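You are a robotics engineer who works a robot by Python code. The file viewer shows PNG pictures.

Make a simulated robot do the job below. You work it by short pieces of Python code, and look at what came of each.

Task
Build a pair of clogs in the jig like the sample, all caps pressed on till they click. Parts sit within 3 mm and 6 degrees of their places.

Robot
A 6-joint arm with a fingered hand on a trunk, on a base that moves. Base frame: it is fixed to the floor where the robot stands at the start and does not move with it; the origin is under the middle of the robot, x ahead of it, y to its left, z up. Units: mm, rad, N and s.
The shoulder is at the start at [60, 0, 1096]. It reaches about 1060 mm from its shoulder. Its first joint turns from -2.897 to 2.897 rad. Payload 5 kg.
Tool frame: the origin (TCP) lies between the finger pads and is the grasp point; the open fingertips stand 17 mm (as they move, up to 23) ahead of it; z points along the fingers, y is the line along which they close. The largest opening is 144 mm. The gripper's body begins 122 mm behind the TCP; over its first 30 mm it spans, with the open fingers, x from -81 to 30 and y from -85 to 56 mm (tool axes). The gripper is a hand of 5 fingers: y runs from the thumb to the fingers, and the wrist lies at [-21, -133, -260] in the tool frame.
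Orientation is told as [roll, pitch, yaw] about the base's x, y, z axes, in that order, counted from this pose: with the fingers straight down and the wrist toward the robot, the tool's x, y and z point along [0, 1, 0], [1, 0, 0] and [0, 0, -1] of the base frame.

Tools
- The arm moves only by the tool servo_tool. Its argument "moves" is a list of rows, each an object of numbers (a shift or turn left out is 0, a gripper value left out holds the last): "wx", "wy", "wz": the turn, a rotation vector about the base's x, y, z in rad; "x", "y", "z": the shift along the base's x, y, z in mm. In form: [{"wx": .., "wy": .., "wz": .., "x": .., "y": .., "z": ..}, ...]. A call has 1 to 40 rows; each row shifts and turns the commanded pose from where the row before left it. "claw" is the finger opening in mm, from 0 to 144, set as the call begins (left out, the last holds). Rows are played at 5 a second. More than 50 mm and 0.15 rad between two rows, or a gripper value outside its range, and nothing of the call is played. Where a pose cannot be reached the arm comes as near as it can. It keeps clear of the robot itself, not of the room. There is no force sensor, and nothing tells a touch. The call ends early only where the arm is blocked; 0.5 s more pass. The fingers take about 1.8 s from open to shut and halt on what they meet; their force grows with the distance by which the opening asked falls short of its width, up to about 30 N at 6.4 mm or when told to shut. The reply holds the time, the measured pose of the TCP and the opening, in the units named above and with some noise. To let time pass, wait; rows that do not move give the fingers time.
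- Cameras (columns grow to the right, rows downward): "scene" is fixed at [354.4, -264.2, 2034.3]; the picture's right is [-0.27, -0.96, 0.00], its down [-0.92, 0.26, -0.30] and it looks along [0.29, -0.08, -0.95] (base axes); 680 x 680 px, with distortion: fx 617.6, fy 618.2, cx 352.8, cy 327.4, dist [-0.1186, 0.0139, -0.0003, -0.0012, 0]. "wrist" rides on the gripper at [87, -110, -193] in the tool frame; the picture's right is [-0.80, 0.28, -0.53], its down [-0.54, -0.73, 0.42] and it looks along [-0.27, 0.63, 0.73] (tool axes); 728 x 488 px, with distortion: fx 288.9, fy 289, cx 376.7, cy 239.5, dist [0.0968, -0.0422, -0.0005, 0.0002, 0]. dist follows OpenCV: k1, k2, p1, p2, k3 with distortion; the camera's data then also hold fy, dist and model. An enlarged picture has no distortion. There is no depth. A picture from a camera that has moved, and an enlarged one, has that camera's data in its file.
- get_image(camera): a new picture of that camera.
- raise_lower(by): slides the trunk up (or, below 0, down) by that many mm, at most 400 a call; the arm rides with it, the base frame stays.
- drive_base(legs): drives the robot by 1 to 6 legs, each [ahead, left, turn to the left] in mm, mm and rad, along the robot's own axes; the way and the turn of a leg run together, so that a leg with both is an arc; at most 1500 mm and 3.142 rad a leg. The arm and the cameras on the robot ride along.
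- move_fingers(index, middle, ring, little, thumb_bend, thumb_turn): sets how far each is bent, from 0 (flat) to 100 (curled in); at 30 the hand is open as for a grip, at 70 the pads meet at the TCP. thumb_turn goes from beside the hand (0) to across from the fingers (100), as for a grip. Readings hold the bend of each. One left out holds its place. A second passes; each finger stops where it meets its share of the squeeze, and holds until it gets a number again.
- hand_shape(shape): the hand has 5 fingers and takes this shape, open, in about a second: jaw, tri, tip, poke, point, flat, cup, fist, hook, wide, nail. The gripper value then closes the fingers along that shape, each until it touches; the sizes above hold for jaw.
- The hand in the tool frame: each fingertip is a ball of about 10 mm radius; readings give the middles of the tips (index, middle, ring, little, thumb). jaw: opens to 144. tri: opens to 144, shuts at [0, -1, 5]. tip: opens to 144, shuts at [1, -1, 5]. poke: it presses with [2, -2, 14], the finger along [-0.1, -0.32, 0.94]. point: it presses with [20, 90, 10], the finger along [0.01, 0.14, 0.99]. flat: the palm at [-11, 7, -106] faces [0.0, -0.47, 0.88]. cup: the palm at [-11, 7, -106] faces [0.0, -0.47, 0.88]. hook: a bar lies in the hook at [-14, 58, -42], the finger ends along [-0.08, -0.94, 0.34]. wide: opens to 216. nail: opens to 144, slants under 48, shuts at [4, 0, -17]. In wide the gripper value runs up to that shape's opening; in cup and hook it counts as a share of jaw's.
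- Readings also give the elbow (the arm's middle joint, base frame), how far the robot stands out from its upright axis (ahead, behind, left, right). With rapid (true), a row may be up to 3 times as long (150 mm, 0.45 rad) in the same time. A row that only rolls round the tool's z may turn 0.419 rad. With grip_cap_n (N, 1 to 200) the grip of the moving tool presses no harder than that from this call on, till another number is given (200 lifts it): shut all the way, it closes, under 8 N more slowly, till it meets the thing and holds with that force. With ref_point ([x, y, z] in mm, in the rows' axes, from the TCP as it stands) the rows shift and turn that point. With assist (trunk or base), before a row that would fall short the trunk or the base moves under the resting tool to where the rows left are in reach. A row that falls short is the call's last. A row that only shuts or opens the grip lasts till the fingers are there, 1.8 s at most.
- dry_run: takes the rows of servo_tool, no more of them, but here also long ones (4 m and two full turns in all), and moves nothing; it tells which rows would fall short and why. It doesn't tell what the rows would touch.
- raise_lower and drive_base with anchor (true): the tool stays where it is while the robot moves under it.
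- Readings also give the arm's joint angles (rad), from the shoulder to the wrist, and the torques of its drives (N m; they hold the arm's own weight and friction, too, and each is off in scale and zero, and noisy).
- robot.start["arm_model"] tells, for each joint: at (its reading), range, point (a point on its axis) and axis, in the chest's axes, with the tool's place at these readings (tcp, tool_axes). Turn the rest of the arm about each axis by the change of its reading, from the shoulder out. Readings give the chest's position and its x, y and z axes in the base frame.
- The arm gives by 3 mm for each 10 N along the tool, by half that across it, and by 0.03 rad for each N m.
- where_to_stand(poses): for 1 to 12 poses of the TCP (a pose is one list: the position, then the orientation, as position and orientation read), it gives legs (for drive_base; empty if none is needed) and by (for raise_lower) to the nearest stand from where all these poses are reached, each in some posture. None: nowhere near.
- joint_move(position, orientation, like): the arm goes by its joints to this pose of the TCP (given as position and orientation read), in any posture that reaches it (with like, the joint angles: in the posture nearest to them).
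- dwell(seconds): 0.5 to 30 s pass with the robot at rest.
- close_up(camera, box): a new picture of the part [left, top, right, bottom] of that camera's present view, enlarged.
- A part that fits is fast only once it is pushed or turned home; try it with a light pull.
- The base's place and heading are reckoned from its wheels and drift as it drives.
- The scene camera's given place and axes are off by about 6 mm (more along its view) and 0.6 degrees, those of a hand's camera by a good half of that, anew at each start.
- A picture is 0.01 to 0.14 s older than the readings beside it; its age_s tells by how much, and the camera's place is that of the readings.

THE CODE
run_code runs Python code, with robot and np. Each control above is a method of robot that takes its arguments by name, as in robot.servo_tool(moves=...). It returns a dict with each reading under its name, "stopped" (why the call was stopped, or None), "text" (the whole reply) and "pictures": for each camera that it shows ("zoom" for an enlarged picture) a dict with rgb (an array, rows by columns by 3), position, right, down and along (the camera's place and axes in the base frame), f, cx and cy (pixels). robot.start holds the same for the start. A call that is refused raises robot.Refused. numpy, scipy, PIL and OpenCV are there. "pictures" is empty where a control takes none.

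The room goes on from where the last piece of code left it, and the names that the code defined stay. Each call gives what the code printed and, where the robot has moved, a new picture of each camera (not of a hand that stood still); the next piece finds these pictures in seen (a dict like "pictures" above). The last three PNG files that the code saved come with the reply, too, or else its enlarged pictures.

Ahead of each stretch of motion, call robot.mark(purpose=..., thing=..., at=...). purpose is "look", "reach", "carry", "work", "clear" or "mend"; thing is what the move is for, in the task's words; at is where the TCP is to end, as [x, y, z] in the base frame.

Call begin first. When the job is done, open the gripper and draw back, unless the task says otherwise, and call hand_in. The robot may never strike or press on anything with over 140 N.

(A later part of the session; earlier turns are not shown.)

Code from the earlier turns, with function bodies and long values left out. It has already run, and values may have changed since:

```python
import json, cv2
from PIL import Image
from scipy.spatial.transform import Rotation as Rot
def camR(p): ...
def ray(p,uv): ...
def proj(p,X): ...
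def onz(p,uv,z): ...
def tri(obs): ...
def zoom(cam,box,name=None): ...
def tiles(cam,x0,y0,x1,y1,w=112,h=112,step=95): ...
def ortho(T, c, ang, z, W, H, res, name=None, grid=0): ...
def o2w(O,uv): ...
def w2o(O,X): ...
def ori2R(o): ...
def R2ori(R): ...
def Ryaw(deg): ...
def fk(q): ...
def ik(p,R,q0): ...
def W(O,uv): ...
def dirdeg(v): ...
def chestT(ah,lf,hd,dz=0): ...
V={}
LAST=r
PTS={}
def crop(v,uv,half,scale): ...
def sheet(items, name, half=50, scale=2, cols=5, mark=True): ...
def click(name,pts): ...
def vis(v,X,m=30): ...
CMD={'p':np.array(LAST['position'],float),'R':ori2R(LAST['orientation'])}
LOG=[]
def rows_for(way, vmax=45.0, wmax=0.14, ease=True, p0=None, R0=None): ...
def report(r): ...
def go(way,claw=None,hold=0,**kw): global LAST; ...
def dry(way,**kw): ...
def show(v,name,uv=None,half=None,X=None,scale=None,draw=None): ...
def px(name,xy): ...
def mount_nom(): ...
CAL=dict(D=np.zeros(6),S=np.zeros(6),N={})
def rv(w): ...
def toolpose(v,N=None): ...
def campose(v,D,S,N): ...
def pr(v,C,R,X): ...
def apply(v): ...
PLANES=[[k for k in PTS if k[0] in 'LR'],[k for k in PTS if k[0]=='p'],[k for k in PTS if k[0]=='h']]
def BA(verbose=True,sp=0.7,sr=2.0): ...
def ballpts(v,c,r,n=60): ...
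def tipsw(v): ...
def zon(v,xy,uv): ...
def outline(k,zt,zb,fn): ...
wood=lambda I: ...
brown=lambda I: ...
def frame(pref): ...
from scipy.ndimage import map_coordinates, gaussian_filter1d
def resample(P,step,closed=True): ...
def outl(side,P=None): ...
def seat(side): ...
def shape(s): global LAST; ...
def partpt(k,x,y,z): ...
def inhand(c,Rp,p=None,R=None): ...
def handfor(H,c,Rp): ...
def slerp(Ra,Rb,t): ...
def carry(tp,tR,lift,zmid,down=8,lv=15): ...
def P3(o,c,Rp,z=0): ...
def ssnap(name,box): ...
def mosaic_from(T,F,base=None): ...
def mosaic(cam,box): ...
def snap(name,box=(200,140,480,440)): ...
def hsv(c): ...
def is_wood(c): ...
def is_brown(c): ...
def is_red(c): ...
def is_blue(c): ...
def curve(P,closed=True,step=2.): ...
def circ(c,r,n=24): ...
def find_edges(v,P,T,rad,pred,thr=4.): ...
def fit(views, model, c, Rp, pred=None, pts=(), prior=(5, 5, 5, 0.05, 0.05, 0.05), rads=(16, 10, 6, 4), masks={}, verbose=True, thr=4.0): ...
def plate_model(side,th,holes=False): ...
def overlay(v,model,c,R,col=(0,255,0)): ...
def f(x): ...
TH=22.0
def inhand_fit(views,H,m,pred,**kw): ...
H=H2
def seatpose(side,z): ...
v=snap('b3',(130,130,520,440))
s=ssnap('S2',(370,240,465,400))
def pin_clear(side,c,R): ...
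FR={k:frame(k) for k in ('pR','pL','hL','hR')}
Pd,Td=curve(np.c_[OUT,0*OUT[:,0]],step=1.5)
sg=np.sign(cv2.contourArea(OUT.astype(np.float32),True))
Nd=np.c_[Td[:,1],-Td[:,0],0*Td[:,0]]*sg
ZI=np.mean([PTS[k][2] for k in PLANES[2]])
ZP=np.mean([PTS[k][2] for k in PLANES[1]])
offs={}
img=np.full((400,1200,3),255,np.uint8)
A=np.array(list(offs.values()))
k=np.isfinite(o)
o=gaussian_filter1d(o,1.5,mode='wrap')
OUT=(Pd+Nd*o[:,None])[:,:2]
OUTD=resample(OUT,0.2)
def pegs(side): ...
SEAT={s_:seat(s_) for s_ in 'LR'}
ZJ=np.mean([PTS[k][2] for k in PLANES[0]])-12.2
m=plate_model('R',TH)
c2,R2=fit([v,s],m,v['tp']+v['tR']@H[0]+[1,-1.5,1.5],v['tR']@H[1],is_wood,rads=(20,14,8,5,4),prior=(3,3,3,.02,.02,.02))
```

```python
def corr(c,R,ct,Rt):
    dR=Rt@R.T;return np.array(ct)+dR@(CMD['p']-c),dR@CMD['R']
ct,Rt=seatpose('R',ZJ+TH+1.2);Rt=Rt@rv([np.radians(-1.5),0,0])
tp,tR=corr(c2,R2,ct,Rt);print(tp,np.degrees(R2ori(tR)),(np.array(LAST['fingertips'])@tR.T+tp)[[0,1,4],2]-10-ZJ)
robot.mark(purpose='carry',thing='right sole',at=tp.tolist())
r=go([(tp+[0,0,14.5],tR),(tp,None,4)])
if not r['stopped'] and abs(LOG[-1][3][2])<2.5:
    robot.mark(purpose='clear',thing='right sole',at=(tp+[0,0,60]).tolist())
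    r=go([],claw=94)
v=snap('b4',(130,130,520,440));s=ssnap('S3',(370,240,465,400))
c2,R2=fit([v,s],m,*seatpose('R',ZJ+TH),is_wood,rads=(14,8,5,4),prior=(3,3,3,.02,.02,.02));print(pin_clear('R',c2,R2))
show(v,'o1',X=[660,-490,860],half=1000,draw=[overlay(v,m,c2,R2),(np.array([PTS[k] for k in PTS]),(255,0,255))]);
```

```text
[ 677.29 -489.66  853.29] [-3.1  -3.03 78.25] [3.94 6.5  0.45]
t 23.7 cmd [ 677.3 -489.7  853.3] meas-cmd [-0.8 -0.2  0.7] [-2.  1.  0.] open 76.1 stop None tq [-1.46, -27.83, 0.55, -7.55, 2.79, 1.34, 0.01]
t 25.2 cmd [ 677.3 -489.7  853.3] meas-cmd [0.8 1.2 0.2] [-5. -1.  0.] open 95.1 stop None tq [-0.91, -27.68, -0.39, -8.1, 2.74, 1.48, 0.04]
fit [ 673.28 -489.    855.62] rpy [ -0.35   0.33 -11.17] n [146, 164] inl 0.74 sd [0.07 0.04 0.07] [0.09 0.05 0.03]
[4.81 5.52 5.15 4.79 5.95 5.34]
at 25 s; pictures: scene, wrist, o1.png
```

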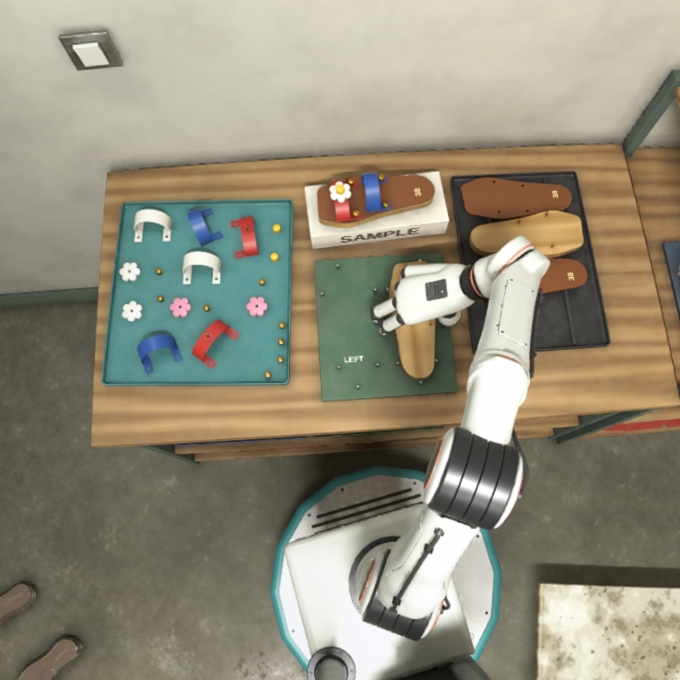

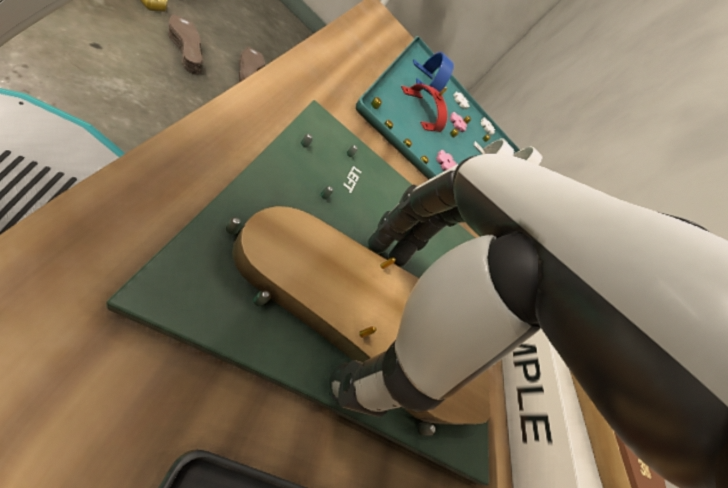

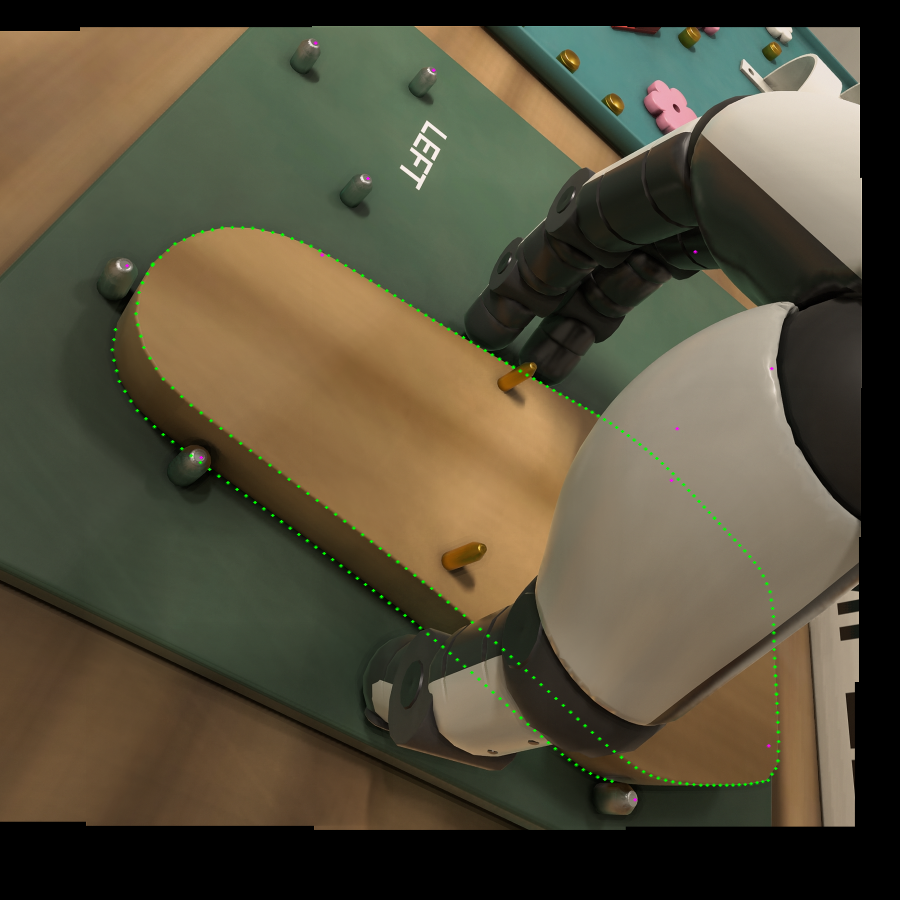

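```python
for sd in 'LR':
    c,R=seatpose(sd,0);print(sd,{k:((PTS[sd+k]-c)@R)[:2].round(1).tolist() for k in ('toe','bo','bi','ho','hi','heel')})
ZT=ZP-16.3
def halfw(side,x):
    o=outl(side,OUTD);k=np.abs(o[:,0]-x)<0.15;return o[k,1].max(),o[k,1].min()
gx=19
yl=(halfw('L',gx-12)[0]+halfw('L',gx+12)[0])/2;yr=halfw('L',gx)[1];print(yl,yr)
gR=Ryaw(np.degrees(FR['pL'][1])+90)
gR=gR@rv([np.radians(-0.9),0,0])
TRI=np.array([[12.2,54,5.9],[-12.3,55,5.2],[-0.2,-55,3.9]])
print((TRI@gR.T)[:,2])
G=partpt('pL',gx,(yl+yr)/2,ZI+10-(TRI@gR.T)[:,2].mean());print(G)
robot.mark(purpose='clear',thing='right sole',at=(CMD['p']+[0,0,45]).tolist())
way=carry(G+[0,0,32],gR,42,915,down=10,lv=20)
r=go(way[:2])
robot.mark(purpose='reach',thing='left sole',at=G.tolist())
r=go(way[2:],claw=99,hold=1);print(r['fingertips'])
v=snap('c1',(200,100,480,440))
sheet([('c1',k) for k in PTS if k[:2] in('pL','hL','hR') and vis(v,PTS[k])],'sh2',half=40,scale=2,cols=6)
```

```text
L {'toe': [143.7, 26.2], 'bo': [85.1, 61.3], 'bi': [86.1, -47.3], 'ho': [-70.5, 36.6], 'hi': [-70.6, -39.4], 'heel': [-112.1, 1.6]}
R {'toe': [143.9, -25.9], 'bo': [85.5, -61.3], 'bi': [85.9, 47.5], 'ho': [-70.5, -36.8], 'hi': [-70.7, 39.5], 'heel': [-112.3, -1.7]}
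44.467172333598285 -42.803096557729596
[-5.05 -4.34 -4.76]
[ 801.9  -784.46  850.08]
t 26.5 cmd [ 677.3 -489.7  895.3] meas-cmd [ 0.7  0.3 -1.6] [ 2. -3.  0.] open 96.0 stop None tq [-1.26, -27.97, 0.03, -7.58, 3.05, 1.38, 0.2]
t 30.8 cmd [ 801.9 -784.5  882.1] meas-cmd [-0.7  2.1  0.6] [1. 3. 0.] open 101.2 stop None tq [-1.21, -37.89, 0.2, -10.79, 2.11, -0.54, -0.06]
[[13.2, 60.0, 5.6], [-11.9, 59.9, 6.3], [-35.0, -10.0, -77.6], [-51.0, -11.7, -88.3], [-0.5, -61.0, 4.7]]
at 31 s; pictures: scene, wrist, sh2.png
```

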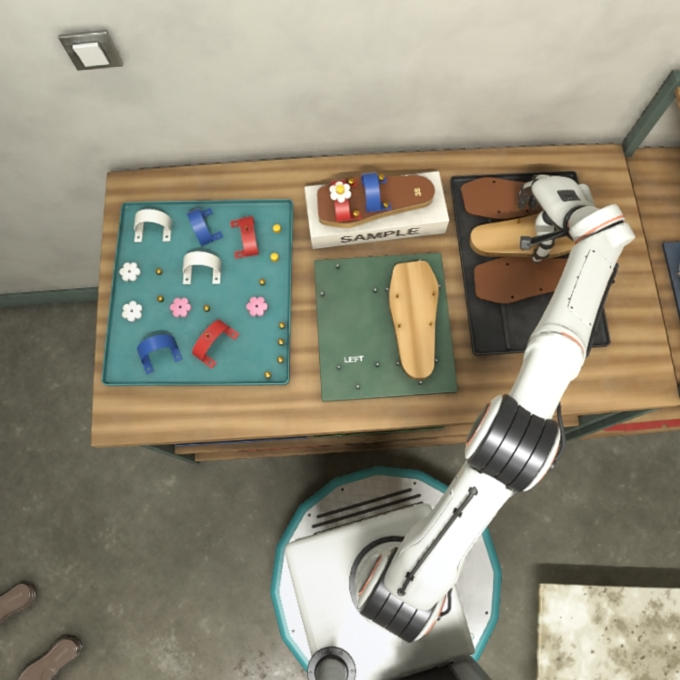

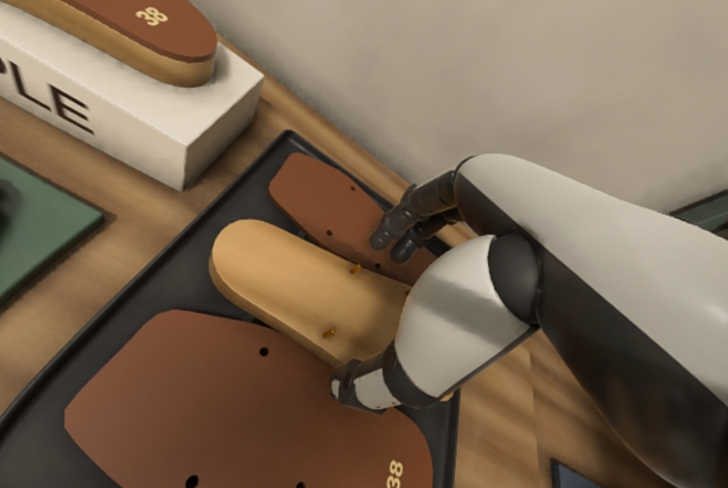

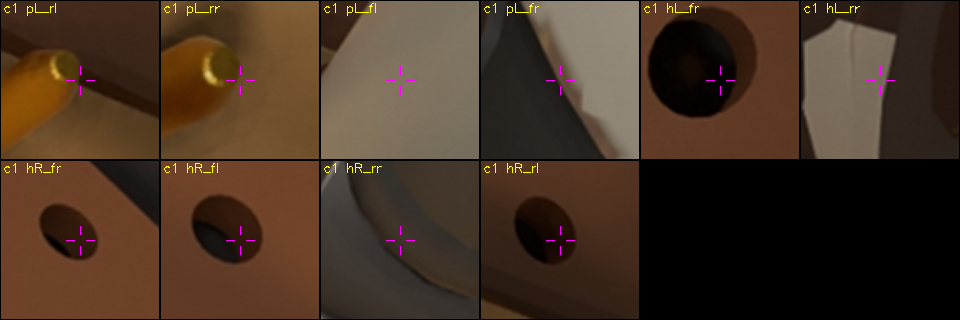

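```python
click('sh2',[(63,66),(219,67),(702,62),(69,232),(227,229),(545,230)])
BA()
for n in V:
    u=V[n]
    if 'cp' in u and n in CAL['N']: print(n,'true-cmd',(u['tp']-u['cp']).round(1),Rot.from_matrix(u['tR']@u['cR'].T).as_rotvec().round(4)*1000,'true-reading',(u['tp']-u['p']).round(1))
FR={k:frame(k) for k in ('pR','pL','hL','hR')};SEAT={s_:seat(s_) for s_ in 'LR'}
ZI=np.mean([PTS[k][2] for k in PLANES[2]]);ZP=np.mean([PTS[k][2] for k in PLANES[1]]);ZT=ZP-16.3;ZJ=np.mean([PTS[k][2] for k in PLANES[0]])-12.2
s=ssnap('S4',(370,240,465,400))
c2,R2=fit([s],m,*seatpose('R',ZJ+TH),is_wood,rads=(14,8,5,4),prior=(3,3,.01,.0001,.0001,.02));print(pin_clear('R',c2,R2))
show(s,'o2',X=[680,-490,860],half=450,draw=[overlay(s,m,c2,R2),(P3(pegs('R'),c2,R2,16.3),(255,0,255))]);
```

```text
S0 rms 0.17 worst Lheel 0.6 None
a0 rms 0.67 worst Lheel 2.4 [ 0.08 -0.14  0.53  1.54 -0.74 -0.46]
a1 rms 0.4 worst Rtoe 0.8 [ 0.08  0.64 -0.44 -1.04  1.15 -0.16]
b1 rms 0.51 worst Rheel 1.0 [ 0.11  0.51 -0.08  0.08  0.03  0.21]
b3 rms 0.24 worst Rheel 0.6 [-0.17 -0.41 -0.28  0.86 -0.18  0.13]
c1 rms 0.29 worst pL_rr 0.5 [-0.11 -0.56  0.31 -0.1   0.23  0.53]
tip a1 [ 0.13 -0.37]
tip a1 [ 1.11 -1.88]
tip a0 [-1.45  1.91]
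tip a0 [-0.83  1.23]
D [ 0.62 -0.44  1.91 -1.41  1.84 -1.97] +- [0.57 0.54 0.71 1.33 1.71 1.89]
S [ 2.02 -2.05 -4.86 -3.   11.5   6.  ]
planes [np.float64(846.6), np.float64(867.6), np.float64(834.5)] pt sd [1.1  0.88 1.04]
b3 true-cmd [-0.2 -0.7 -1.9] [-0.8  2.3  0.6] true-reading [-0.9 -1.1 -1.3]
c1 true-cmd [ 0.3  2.  -0.9] [1.3 1.9 0.7] true-reading [ 1.  -0.1 -1.5]
pR [ 625.47 -731.49  867.66] -101.34220902750918 [[0.01, 31.33], [-0.01, -31.33], [63.06, 29.9], [63.09, -44.31]]
pL [ 805.9  -765.3   867.65] -101.53539853268016 [[-0.05, 31.26], [0.05, -31.26], [63.03, 44.57], [62.93, -29.49]]
hL [ 716.45 -778.09  834.46] 78.5317865773442 [[-0.02, 31.43], [0.02, -31.43], [63.08, 44.58], [63.04, -29.63]]
hR [ 896.27 -814.55  834.47] 78.53765604602046 [[-0.01, 31.41], [0.01, -31.41], [63.02, 29.98], [63.0, -44.17]]
L seat [ 696.95 -371.16] -11.451000451764799 pin distances [5.08 5.32 5.34 5.31 5.3  5.1 ]
R seat [ 673.5  -488.35] -11.380607322628888 pin distances [5.25 5.43 5.46 5.42 5.41 5.27]
fit [ 673.7  -488.48  856.41] rpy [  0.     0.   -11.18] n [250] inl 0.74 sd [0.08 0.04 0.01] [0.01 0.01 0.04]
[4.94 5.59 5.23 5.14 5.75 5.55]
at 31 s; pictures: o2.png
```

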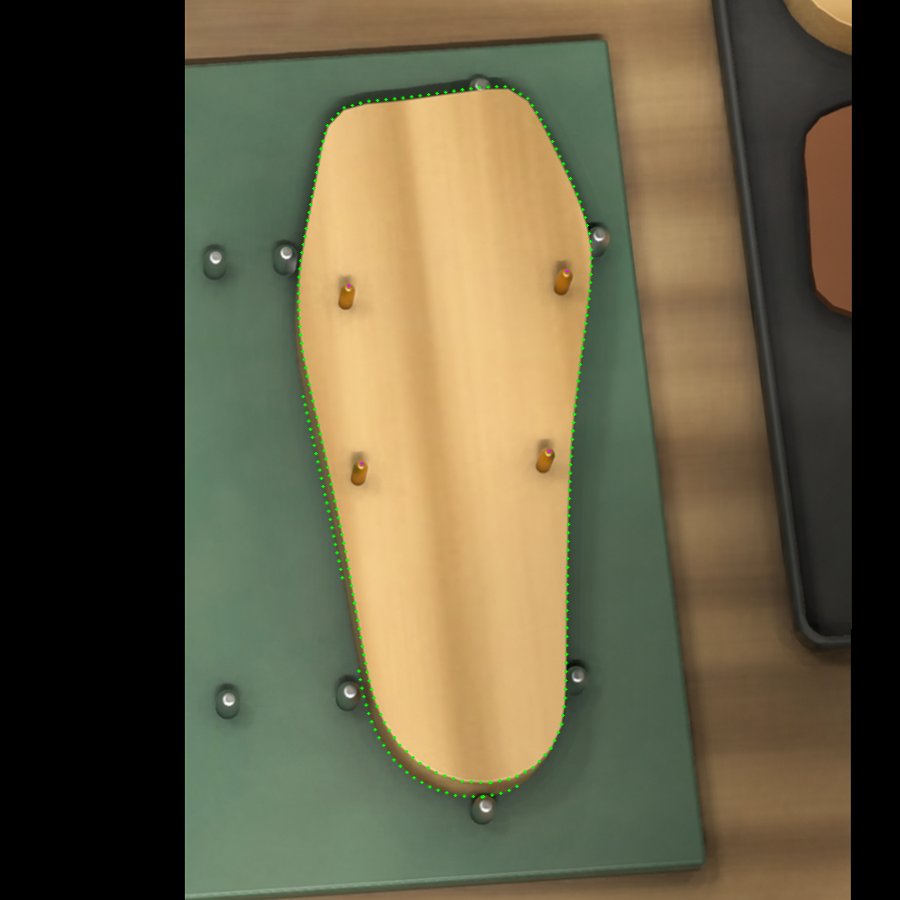

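```python
MT,MR=mount_nom();print(MT);BA()
def refresh():
    global FR,SEAT,ZI,ZP,ZT,ZJ
    import io,contextlib
    with contextlib.redirect_stdout(io.StringIO()):
        FR={k:frame(k) for k in ('pR','pL','hL','hR')};SEAT={s_:seat(s_) for s_ in 'LR'}
    ZI=np.mean([PTS[k][2] for k in PLANES[2]]);ZP=np.mean([PTS[k][2] for k in PLANES[1]]);ZT=ZP-16.3;ZJ=np.mean([PTS[k][2] for k in PLANES[0]])-12.2
refresh()
v=V['c1'];off=v['tp']-v['cp'];print('off',off)
G=partpt('pL',gx,(yl+yr)/2,ZI+10+4.9-0.5)-off*[0.5,0.5,1];print(G)
r=go([(G+[0,0,6],None,13),(G,None,3)]);print(r['fingertips'])
r=go([],claw=0,grip_cap_n=25);print(r['fingertips'])
c,a=FR['pL'];Hn=inhand([c[0],c[1],ZT],rv([0,0,a]),CMD['p']+off)
r=go([(G+[0,0,7],None,3.5)]);print(r['fingertips'])
v=snap('c2',(170,170,500,440))
mL=plate_model('L',TH)
H2,c2,R2=inhand_fit([v],Hn,mL,is_wood,rads=(30,20,12,8,5))
show(v,'o1',X=c2,half=900,draw=[overlay(v,mL,c2,R2)]);
```

```text
[  86.49 -109.22 -193.2 ]
S0 rms 0.17 worst Lheel 0.6 None
a0 rms 0.67 worst Lheel 2.4 [ 0.1  -0.01  0.53  1.59 -0.71 -0.42]
a1 rms 0.4 worst Rtoe 0.8 [ 0.15  0.66 -0.45 -1.    1.16 -0.16]
b1 rms 0.51 worst Rheel 1.0 [ 0.02  0.43 -0.09  0.09  0.06  0.22]
b3 rms 0.24 worst Rheel 0.6 [-0.22 -0.43 -0.29  0.85 -0.19  0.14]
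c1 rms 0.29 worst pL_rr 0.5 [-0.06 -0.64  0.33 -0.1   0.27  0.52]
tip a1 [ 0.58 -0.12]
tip a1 [ 1.41 -1.92]
tip a0 [-1.17  2.31]
tip a0 [-0.66  1.35]
D [ 0.47 -0.48  0.92 -1.46  1.85 -1.35] +- [0.58 0.54 0.71 1.33 1.71 1.89]
S [ 2.34 -2.08 -3.72 -2.93 11.59  5.36]
planes [np.float64(847.6), np.float64(868.6), np.float64(835.5)] pt sd [1.09 0.88 1.04]
off [ 0.48  1.34 -0.26]
[ 802.6  -785.04  850.12]
t 31.8 cmd [ 802.6 -785.   850.1] meas-cmd [0.5 0.9 2.2] [1. 5. 1.] open 101.1 stop None tq [-2.09, -35.65, -0.32, -9.79, 1.59, -0.21, 0.11]
[[13.2, 60.0, 5.6], [-11.9, 59.9, 6.3], [-35.0, -10.0, -77.6], [-51.0, -11.7, -88.3], [-0.5, -61.0, 4.7]]
t 34.1 cmd [ 802.6 -785.   850.1] meas-cmd [0.  1.3 2. ] [ 2. 11.  0.] open 79.8 stop None tq [-2.06, -35.61, -0.18, -9.44, 1.63, -0.56, -0.02]
[[13.7, 48.2, 5.8], [-12.3, 52.8, 5.8], [-35.2, -10.4, -87.2], [-50.9, -10.0, -95.3], [-0.3, -53.0, 4.0]]
t 35.0 cmd [ 802.6 -785.   857.1] meas-cmd [ 1.1  0.7 -0.8] [1. 4. 0.] open 79.7 stop None tq [-0.73, -39.9, 0.37, -11.49, 2.29, -0.55, 0.02]
[[13.7, 48.2, 5.8], [-12.3, 52.8, 5.8], [-35.0, -6.2, -92.6], [-52.5, -7.3, -100.4], [-0.3, -53.0, 4.0]]
fit [ 806.47 -766.51  856.8 ] rpy [   0.92   -0.21 -101.87] n [168] inl 0.88 sd [0.1  0.09 0.17] [0.13 0.11 0.07]
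in hand [18.06  0.01  0.43] change [-0.24  0.93  2.92] [-1.06 -0.25  0.27]
at 35 s; pictures: scene, wrist, o1.png
```

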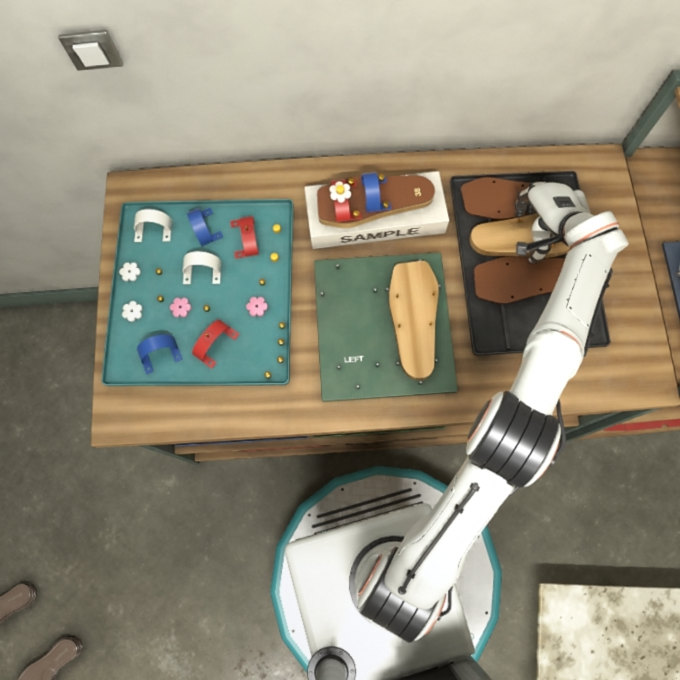

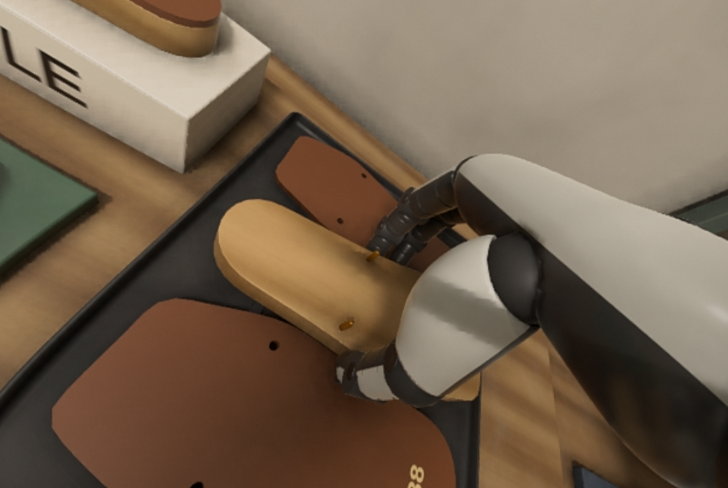

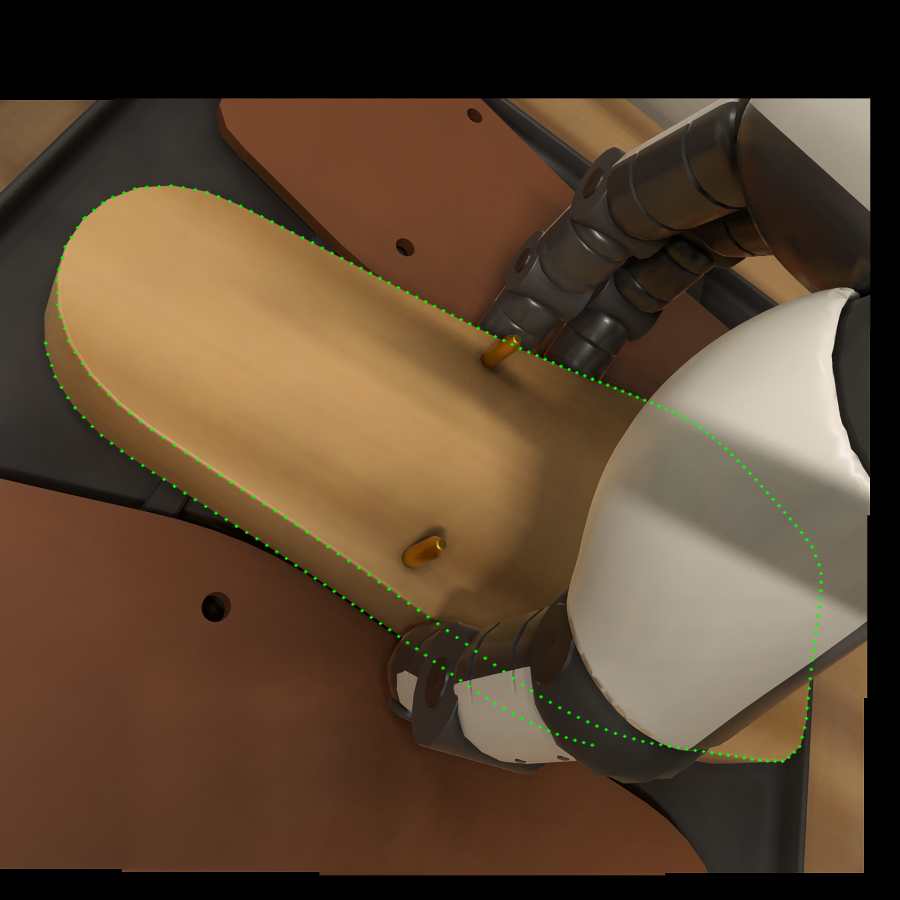

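```python
robot.mark(purpose='carry',thing='left sole',at=[716.,-375.,857.])
r=go([(G+[0,0,17],None,2)],hold=3);print(r['fingertips'])
v=snap('c3',(170,170,500,440))
H3,c3,R3=inhand_fit([v],H2,mL,is_wood,rads=(12,8,5))
a=show(V['c2'],None,uv=proj(V['c2'],c2)[0],half=300,scale=1);b=show(v,None,uv=proj(V['c2'],c2)[0],half=300,scale=1)
Image.fromarray(np.hstack([a,b])).save('cmp.png')
```

```text
t 36.7 cmd [ 802.6 -785.   867.1] meas-cmd [-1.2  2.  -0.3] [1. 4. 0.] open 79.7 stop None tq [-0.97, -39.35, 0.62, -11.44, 2.22, -0.6, 0.13]
[[13.7, 48.2, 5.8], [-12.3, 52.8, 5.8], [-35.0, -6.2, -92.6], [-52.5, -7.3, -100.4], [-0.3, -53.0, 4.0]]
fit [ 807.68 -767.09  866.07] rpy [   1.07   -0.28 -101.82] n [164] inl 0.86 sd [0.1  0.09 0.18] [0.13 0.12 0.07]
in hand [18.06  0.04  0.53] change [0.   0.03 0.1 ] [-0.07  0.02  0.  ]
at 37 s; pictures: scene, wrist, cmp.png
```

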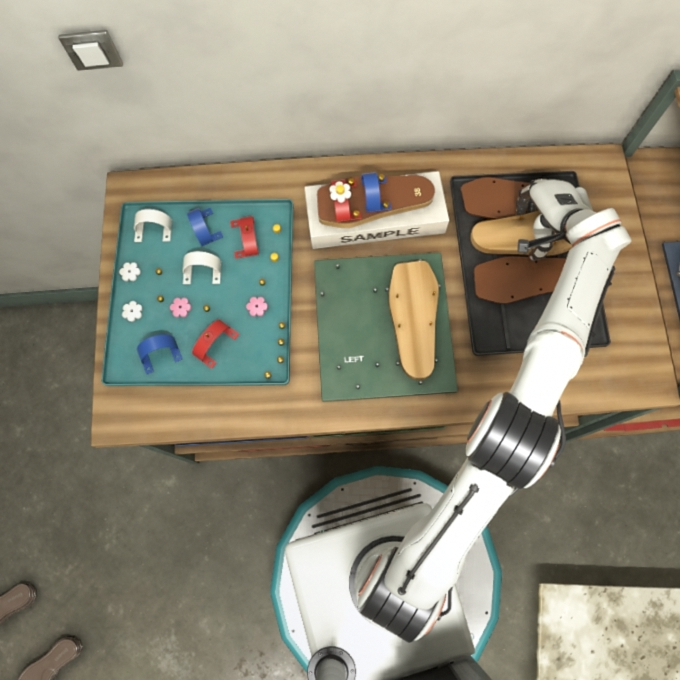

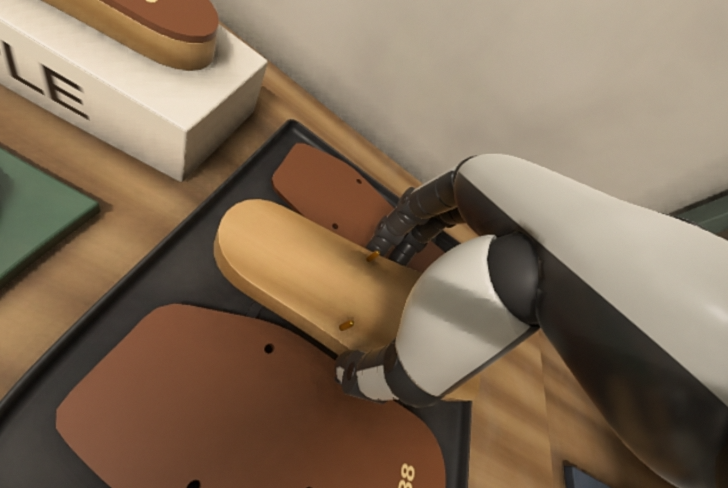

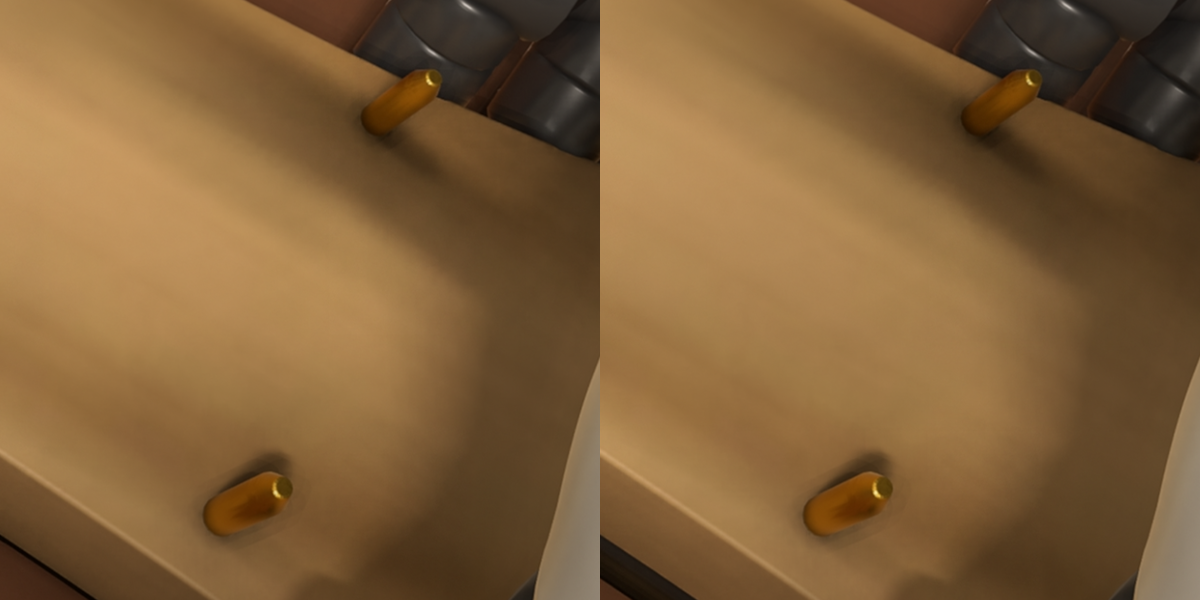

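```python
from scipy.interpolate import PchipInterpolator
def flow(way,vmax=25.,wmax=0.08,ramp=4):
    # smooth way through the points (p,R), eased at both ends; gives one waypoint a row
    ps=np.array([CMD['p']]+[np.array(w[0],float) for w in way]);Rs=[CMD['R']]
    for w in way: Rs.append(Rs[-1] if w[1] is None else w[1])
    ws=[np.zeros(3)]
    eul=np.unwrap(np.array([R2ori(R) for R in Rs]),axis=0)
    L=np.maximum(np.linalg.norm(np.diff(ps,axis=0),axis=1)/np.array([w[2] if len(w)>2 else vmax for w in way]),np.linalg.norm(np.diff(eul,axis=0),axis=1)/wmax)
    s=np.r_[0,np.cumsum(np.maximum(L,1e-3))];f=PchipInterpolator(s,np.c_[ps,eul])
    for extra in range(0,30):
        n=int(np.ceil(s[-1]+ramp*0.6))+extra
        w=np.minimum(1,np.minimum(np.arange(1,n+1),np.arange(n,0,-1))/(ramp+0.0));t=np.cumsum(w)/w.sum()*s[-1]
        X=f(t);d=np.diff(np.vstack([np.r_[ps[0],eul[0]],X]),axis=0)
        if w.sum()>=s[-1]*0.98 and np.linalg.norm(d[:,:3],axis=1).max()<49 and np.linalg.norm(d[:,3:],axis=1).max()<0.139: break
    out=[(x[:3],ori2R(x[3:]),1e3) for x in X];out[-1]=(ps[-1],Rs[-1],1e3)
    return out
H=H3
tp,tR=handfor(H,*seatpose('L',ZJ+TH+16));tp=tp+[0,0,1];print(tp,np.degrees(R2ori(tR)))
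R0=CMD['R']
way=flow([([790,-780,890],None,14),([735,-720,906],slerp(R0,tR,0.15)),([700,-560,908],slerp(R0,tR,0.62)),(tp+[-3,-22,32],tR),(tp,tR,10)],vmax=22,wmax=0.075)
print(len(way),dry(way))
r=go(way);print(r['fingertips'])
v=snap('c4',(130,130,520,440));s=ssnap('S5',(315,240,427,400))
H4,c2,R2=inhand_fit([v,s],H,mL,is_wood,rads=(20,14,8,5,4),prior=(3,3,3,.02,.02,.02));print(pin_clear('L',c2,R2))
pins=(np.array([PTS[k] for k in PLANES[0]]),(255,0,255))
show(s,'o2',X=[700,-380,860],half=450,draw=[overlay(s,mL,c2,R2),pins]);
show(v,'o1',X=[690,-375,860],half=1000,draw=[overlay(v,mL,c2,R2),pins]);
```

```text
[ 714.84 -374.93  874.85] [ 0.23  0.23 78.71]
30 every row is in reach
fingertips at the last pose, as now bent (base frame): [[712.0, -325.0, 868.0], [737.0, -325.0, 868.0], [748.0, -388.0, 967.0], [765.0, -391.0, 974.0], [705.0, -425.0, 870.0]]
t 43.7 cmd [ 714.8 -374.9  874.8] meas-cmd [ 0.2  1.2 -1.6] [2. 2. 1.] open 79.7 stop None tq [-0.67, -28.01, -0.24, -8.95, 3.41, 1.34, 0.05]
[[13.7, 48.2, 5.8], [-12.3, 52.8, 5.8], [-35.0, -6.2, -92.6], [-52.5, -7.3, -100.4], [-0.3, -53.0, 4.0]]
fit [ 697.34 -371.46  874.1 ] rpy [ -0.48   0.77 -11.11] n [156, 123] inl 0.81 sd [0.05 0.04 0.08] [0.11 0.06 0.04]
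in hand [17.45 -0.48 -0.55] change [-0.6  -0.53 -1.08] [ 0.54  0.72 -0.32]
[5.4  5.11 5.58 6.03 4.56 4.97]
at 44 s; pictures: scene, wrist, o2.png, o1.png
```

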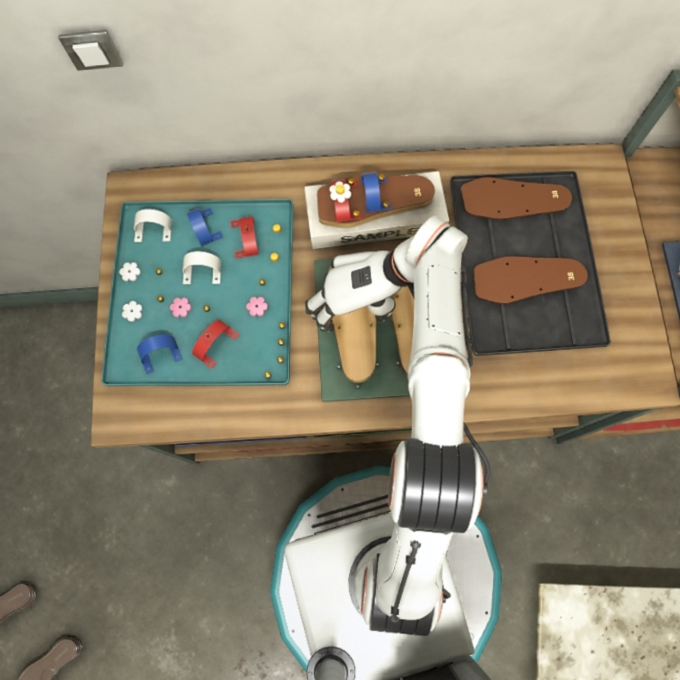

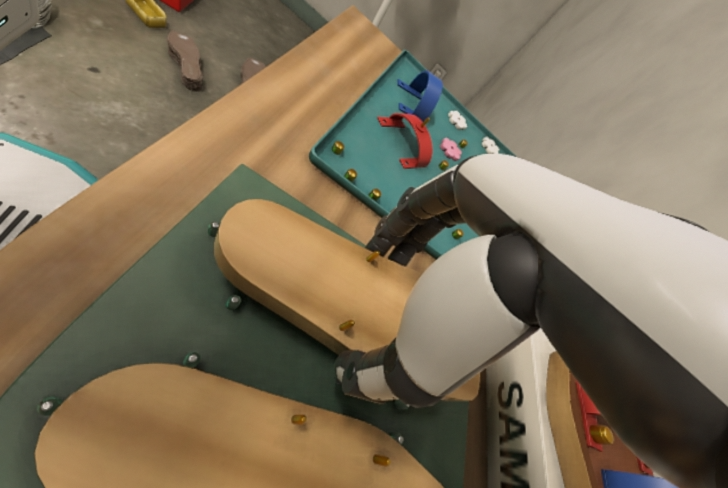

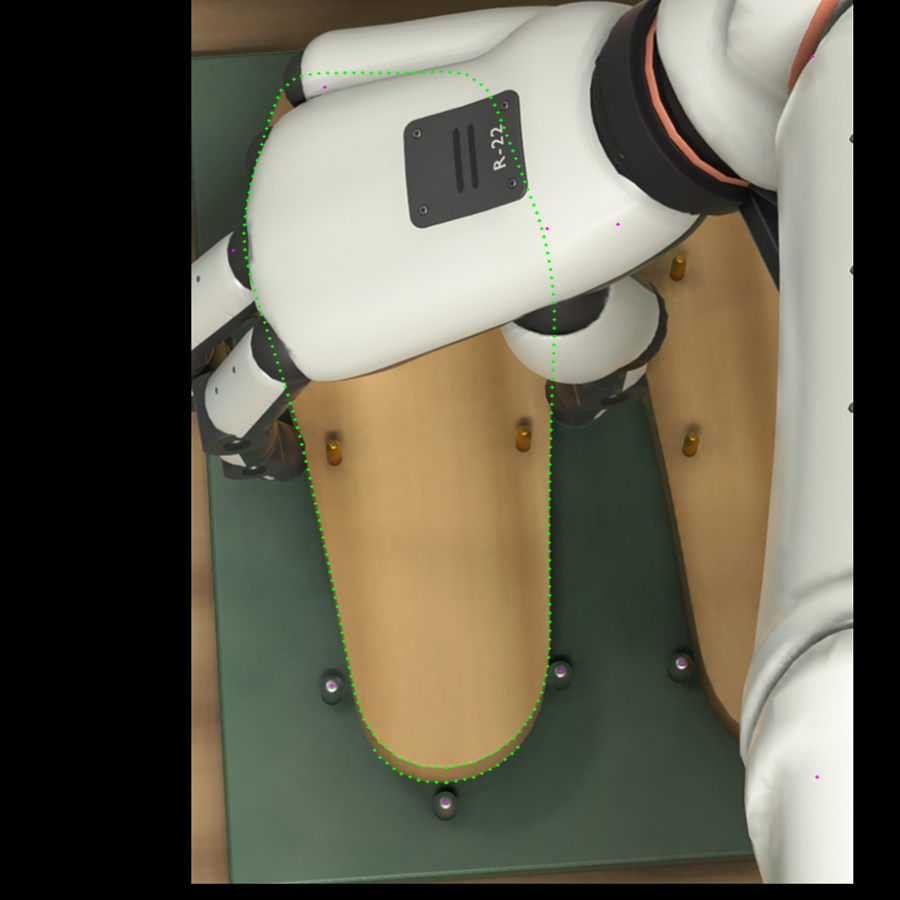

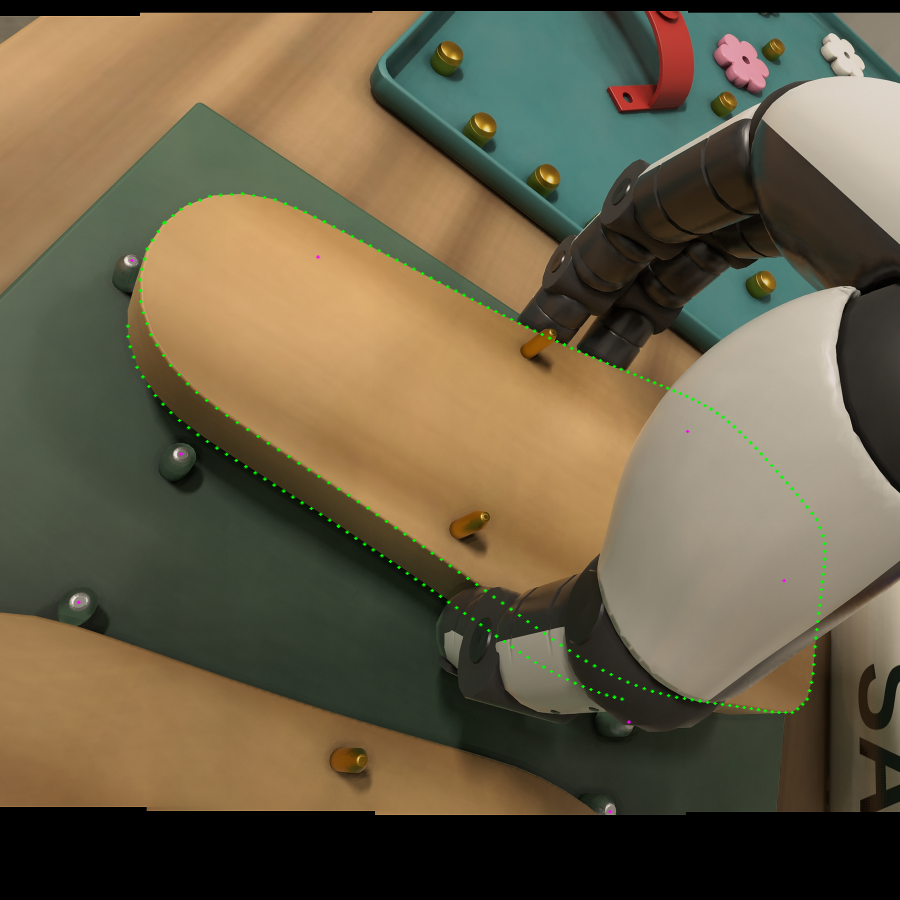

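```python
ct,Rt=seatpose('L',ZJ+TH-0.8)
tp,tR=corr(c2,R2,ct,Rt);print(tp,np.degrees(R2ori(tR)))
r=go([(tp+[0,0,14],tR),(tp,None,4)])
assert not r['stopped'] and abs(LOG[-1][3][2])<2.5
robot.mark(purpose='clear',thing='left sole',at=(tp+[0,0,45]).tolist())
r=go([],claw=92)
v=snap('c5',(130,130,520,440));s=ssnap('S6',(315,240,427,400))
c2,R2=fit([v,s],mL,*seatpose('L',ZJ+TH),is_wood,rads=(14,8,5,4),prior=(3,3,3,.02,.02,.02));print(pin_clear('L',c2,R2))
show(v,'o1',X=[690,-375,860],half=1000,draw=[overlay(v,mL,c2,R2),pins]);
```

```text
[ 714.6  -374.94  857.58] [-0.54 -0.25 78.33]
t 45.0 cmd [ 714.6 -374.9  857.6] meas-cmd [-0.1  0.4 -1.1] [-2.  1. -0.] open 79.7 stop None tq [-1.48, -28.82, -0.54, -8.45, 3.36, 1.28, 0.02]
t 46.5 cmd [ 714.6 -374.9  857.6] meas-cmd [-0.1  0.6 -0.8] [-3. -1. -0.] open 93.1 stop None tq [-1.57, -28.57, 0.08, -8.14, 2.94, 1.3, 0.12]
fit [ 697.52 -372.64  856.45] rpy [ -0.42   0.2  -11.24] n [132, 123] inl 0.76 sd [0.09 0.05 0.1 ] [0.11 0.07 0.04]
[4.62 6.14 4.29 6.92 3.89 5.8 ]
at 47 s; pictures: scene, wrist, o1.png
```

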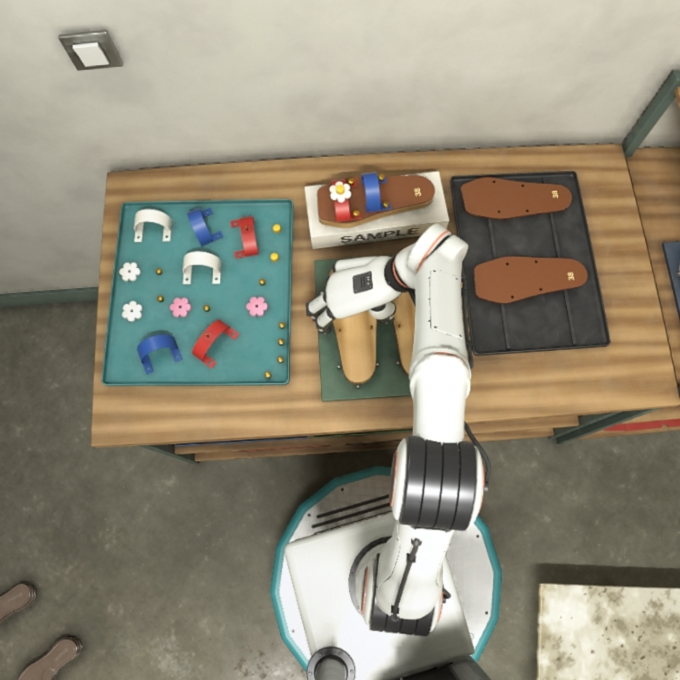

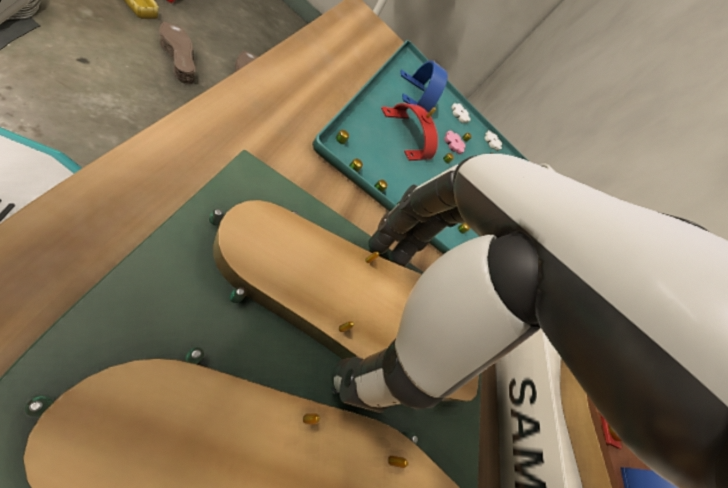

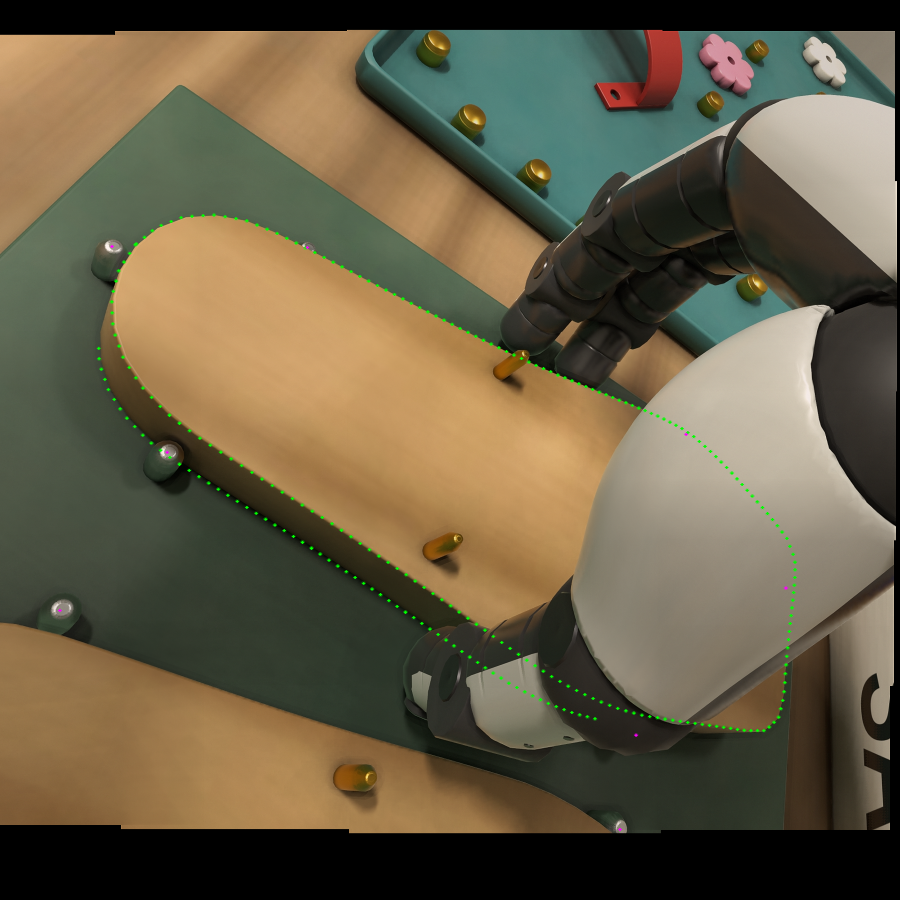

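```python
gx=14
yl=halfw('L',gx)[0];yr=(halfw('L',gx-12)[1]+halfw('L',gx+12)[1])/2;print(yl,yr)
gR=Ryaw(np.degrees(FR['hL'][1])-90)@rv([np.radians(-0.8),0,0])
G=partpt('hL',gx,(yl+yr)/2,842.);print(G)
p0,R0=CMD['p'],CMD['R']
r=go([(p0+[0,0,12],None,12),(p0+[0,0,36],None,24)])
robot.mark(purpose='reach',thing='left insole',at=G.tolist())
way=flow([(p0+[0,-50,52],slerp(R0,gR,0.12)),(G+[0,70,55],slerp(R0,gR,0.9)),(G+[0,0,24],gR,25)],vmax=45,wmax=0.13,ramp=2)
r=go(way,claw=98);print(r['fingertips'])
v=snap('d1',(170,140,480,440))
sheet([('d1',k) for k in PTS if k[:2] in('hL','hR') and vis(v,PTS[k])],'sh2',half=40,scale=2,cols=6)
show(v,'o1',X=G+[0,30,-5],half=800);
s=ssnap('S7',(315,240,465,400))
```

```text
43.29224361437612 -42.266238476457374
[ 718.66 -764.49  842.  ]
t 47.4 cmd [ 714.6 -374.9  893.6] meas-cmd [-0.9  1.3 -0.2] [-2. -6.  1.] open 93.1 stop None tq [-2.09, -27.3, 0.39, -8.57, 2.98, 1.29, 0.19]
t 51.9 cmd [ 718.7 -764.5  866. ] meas-cmd [ 0.9 -1.6 -1.6] [ 3.  0. -4.] open 98.5 stop None tq [-2.06, -33.29, 0.27, -9.71, 2.12, -0.31, -0.07]
[[12.6, 58.8, 5.9], [-12.9, 59.0, 5.4], [-34.8, -10.1, -78.0], [-51.9, -12.2, -88.3], [0.1, -59.7, 4.7]]
at 52 s; pictures: scene, wrist, sh2.png, o1.png
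```

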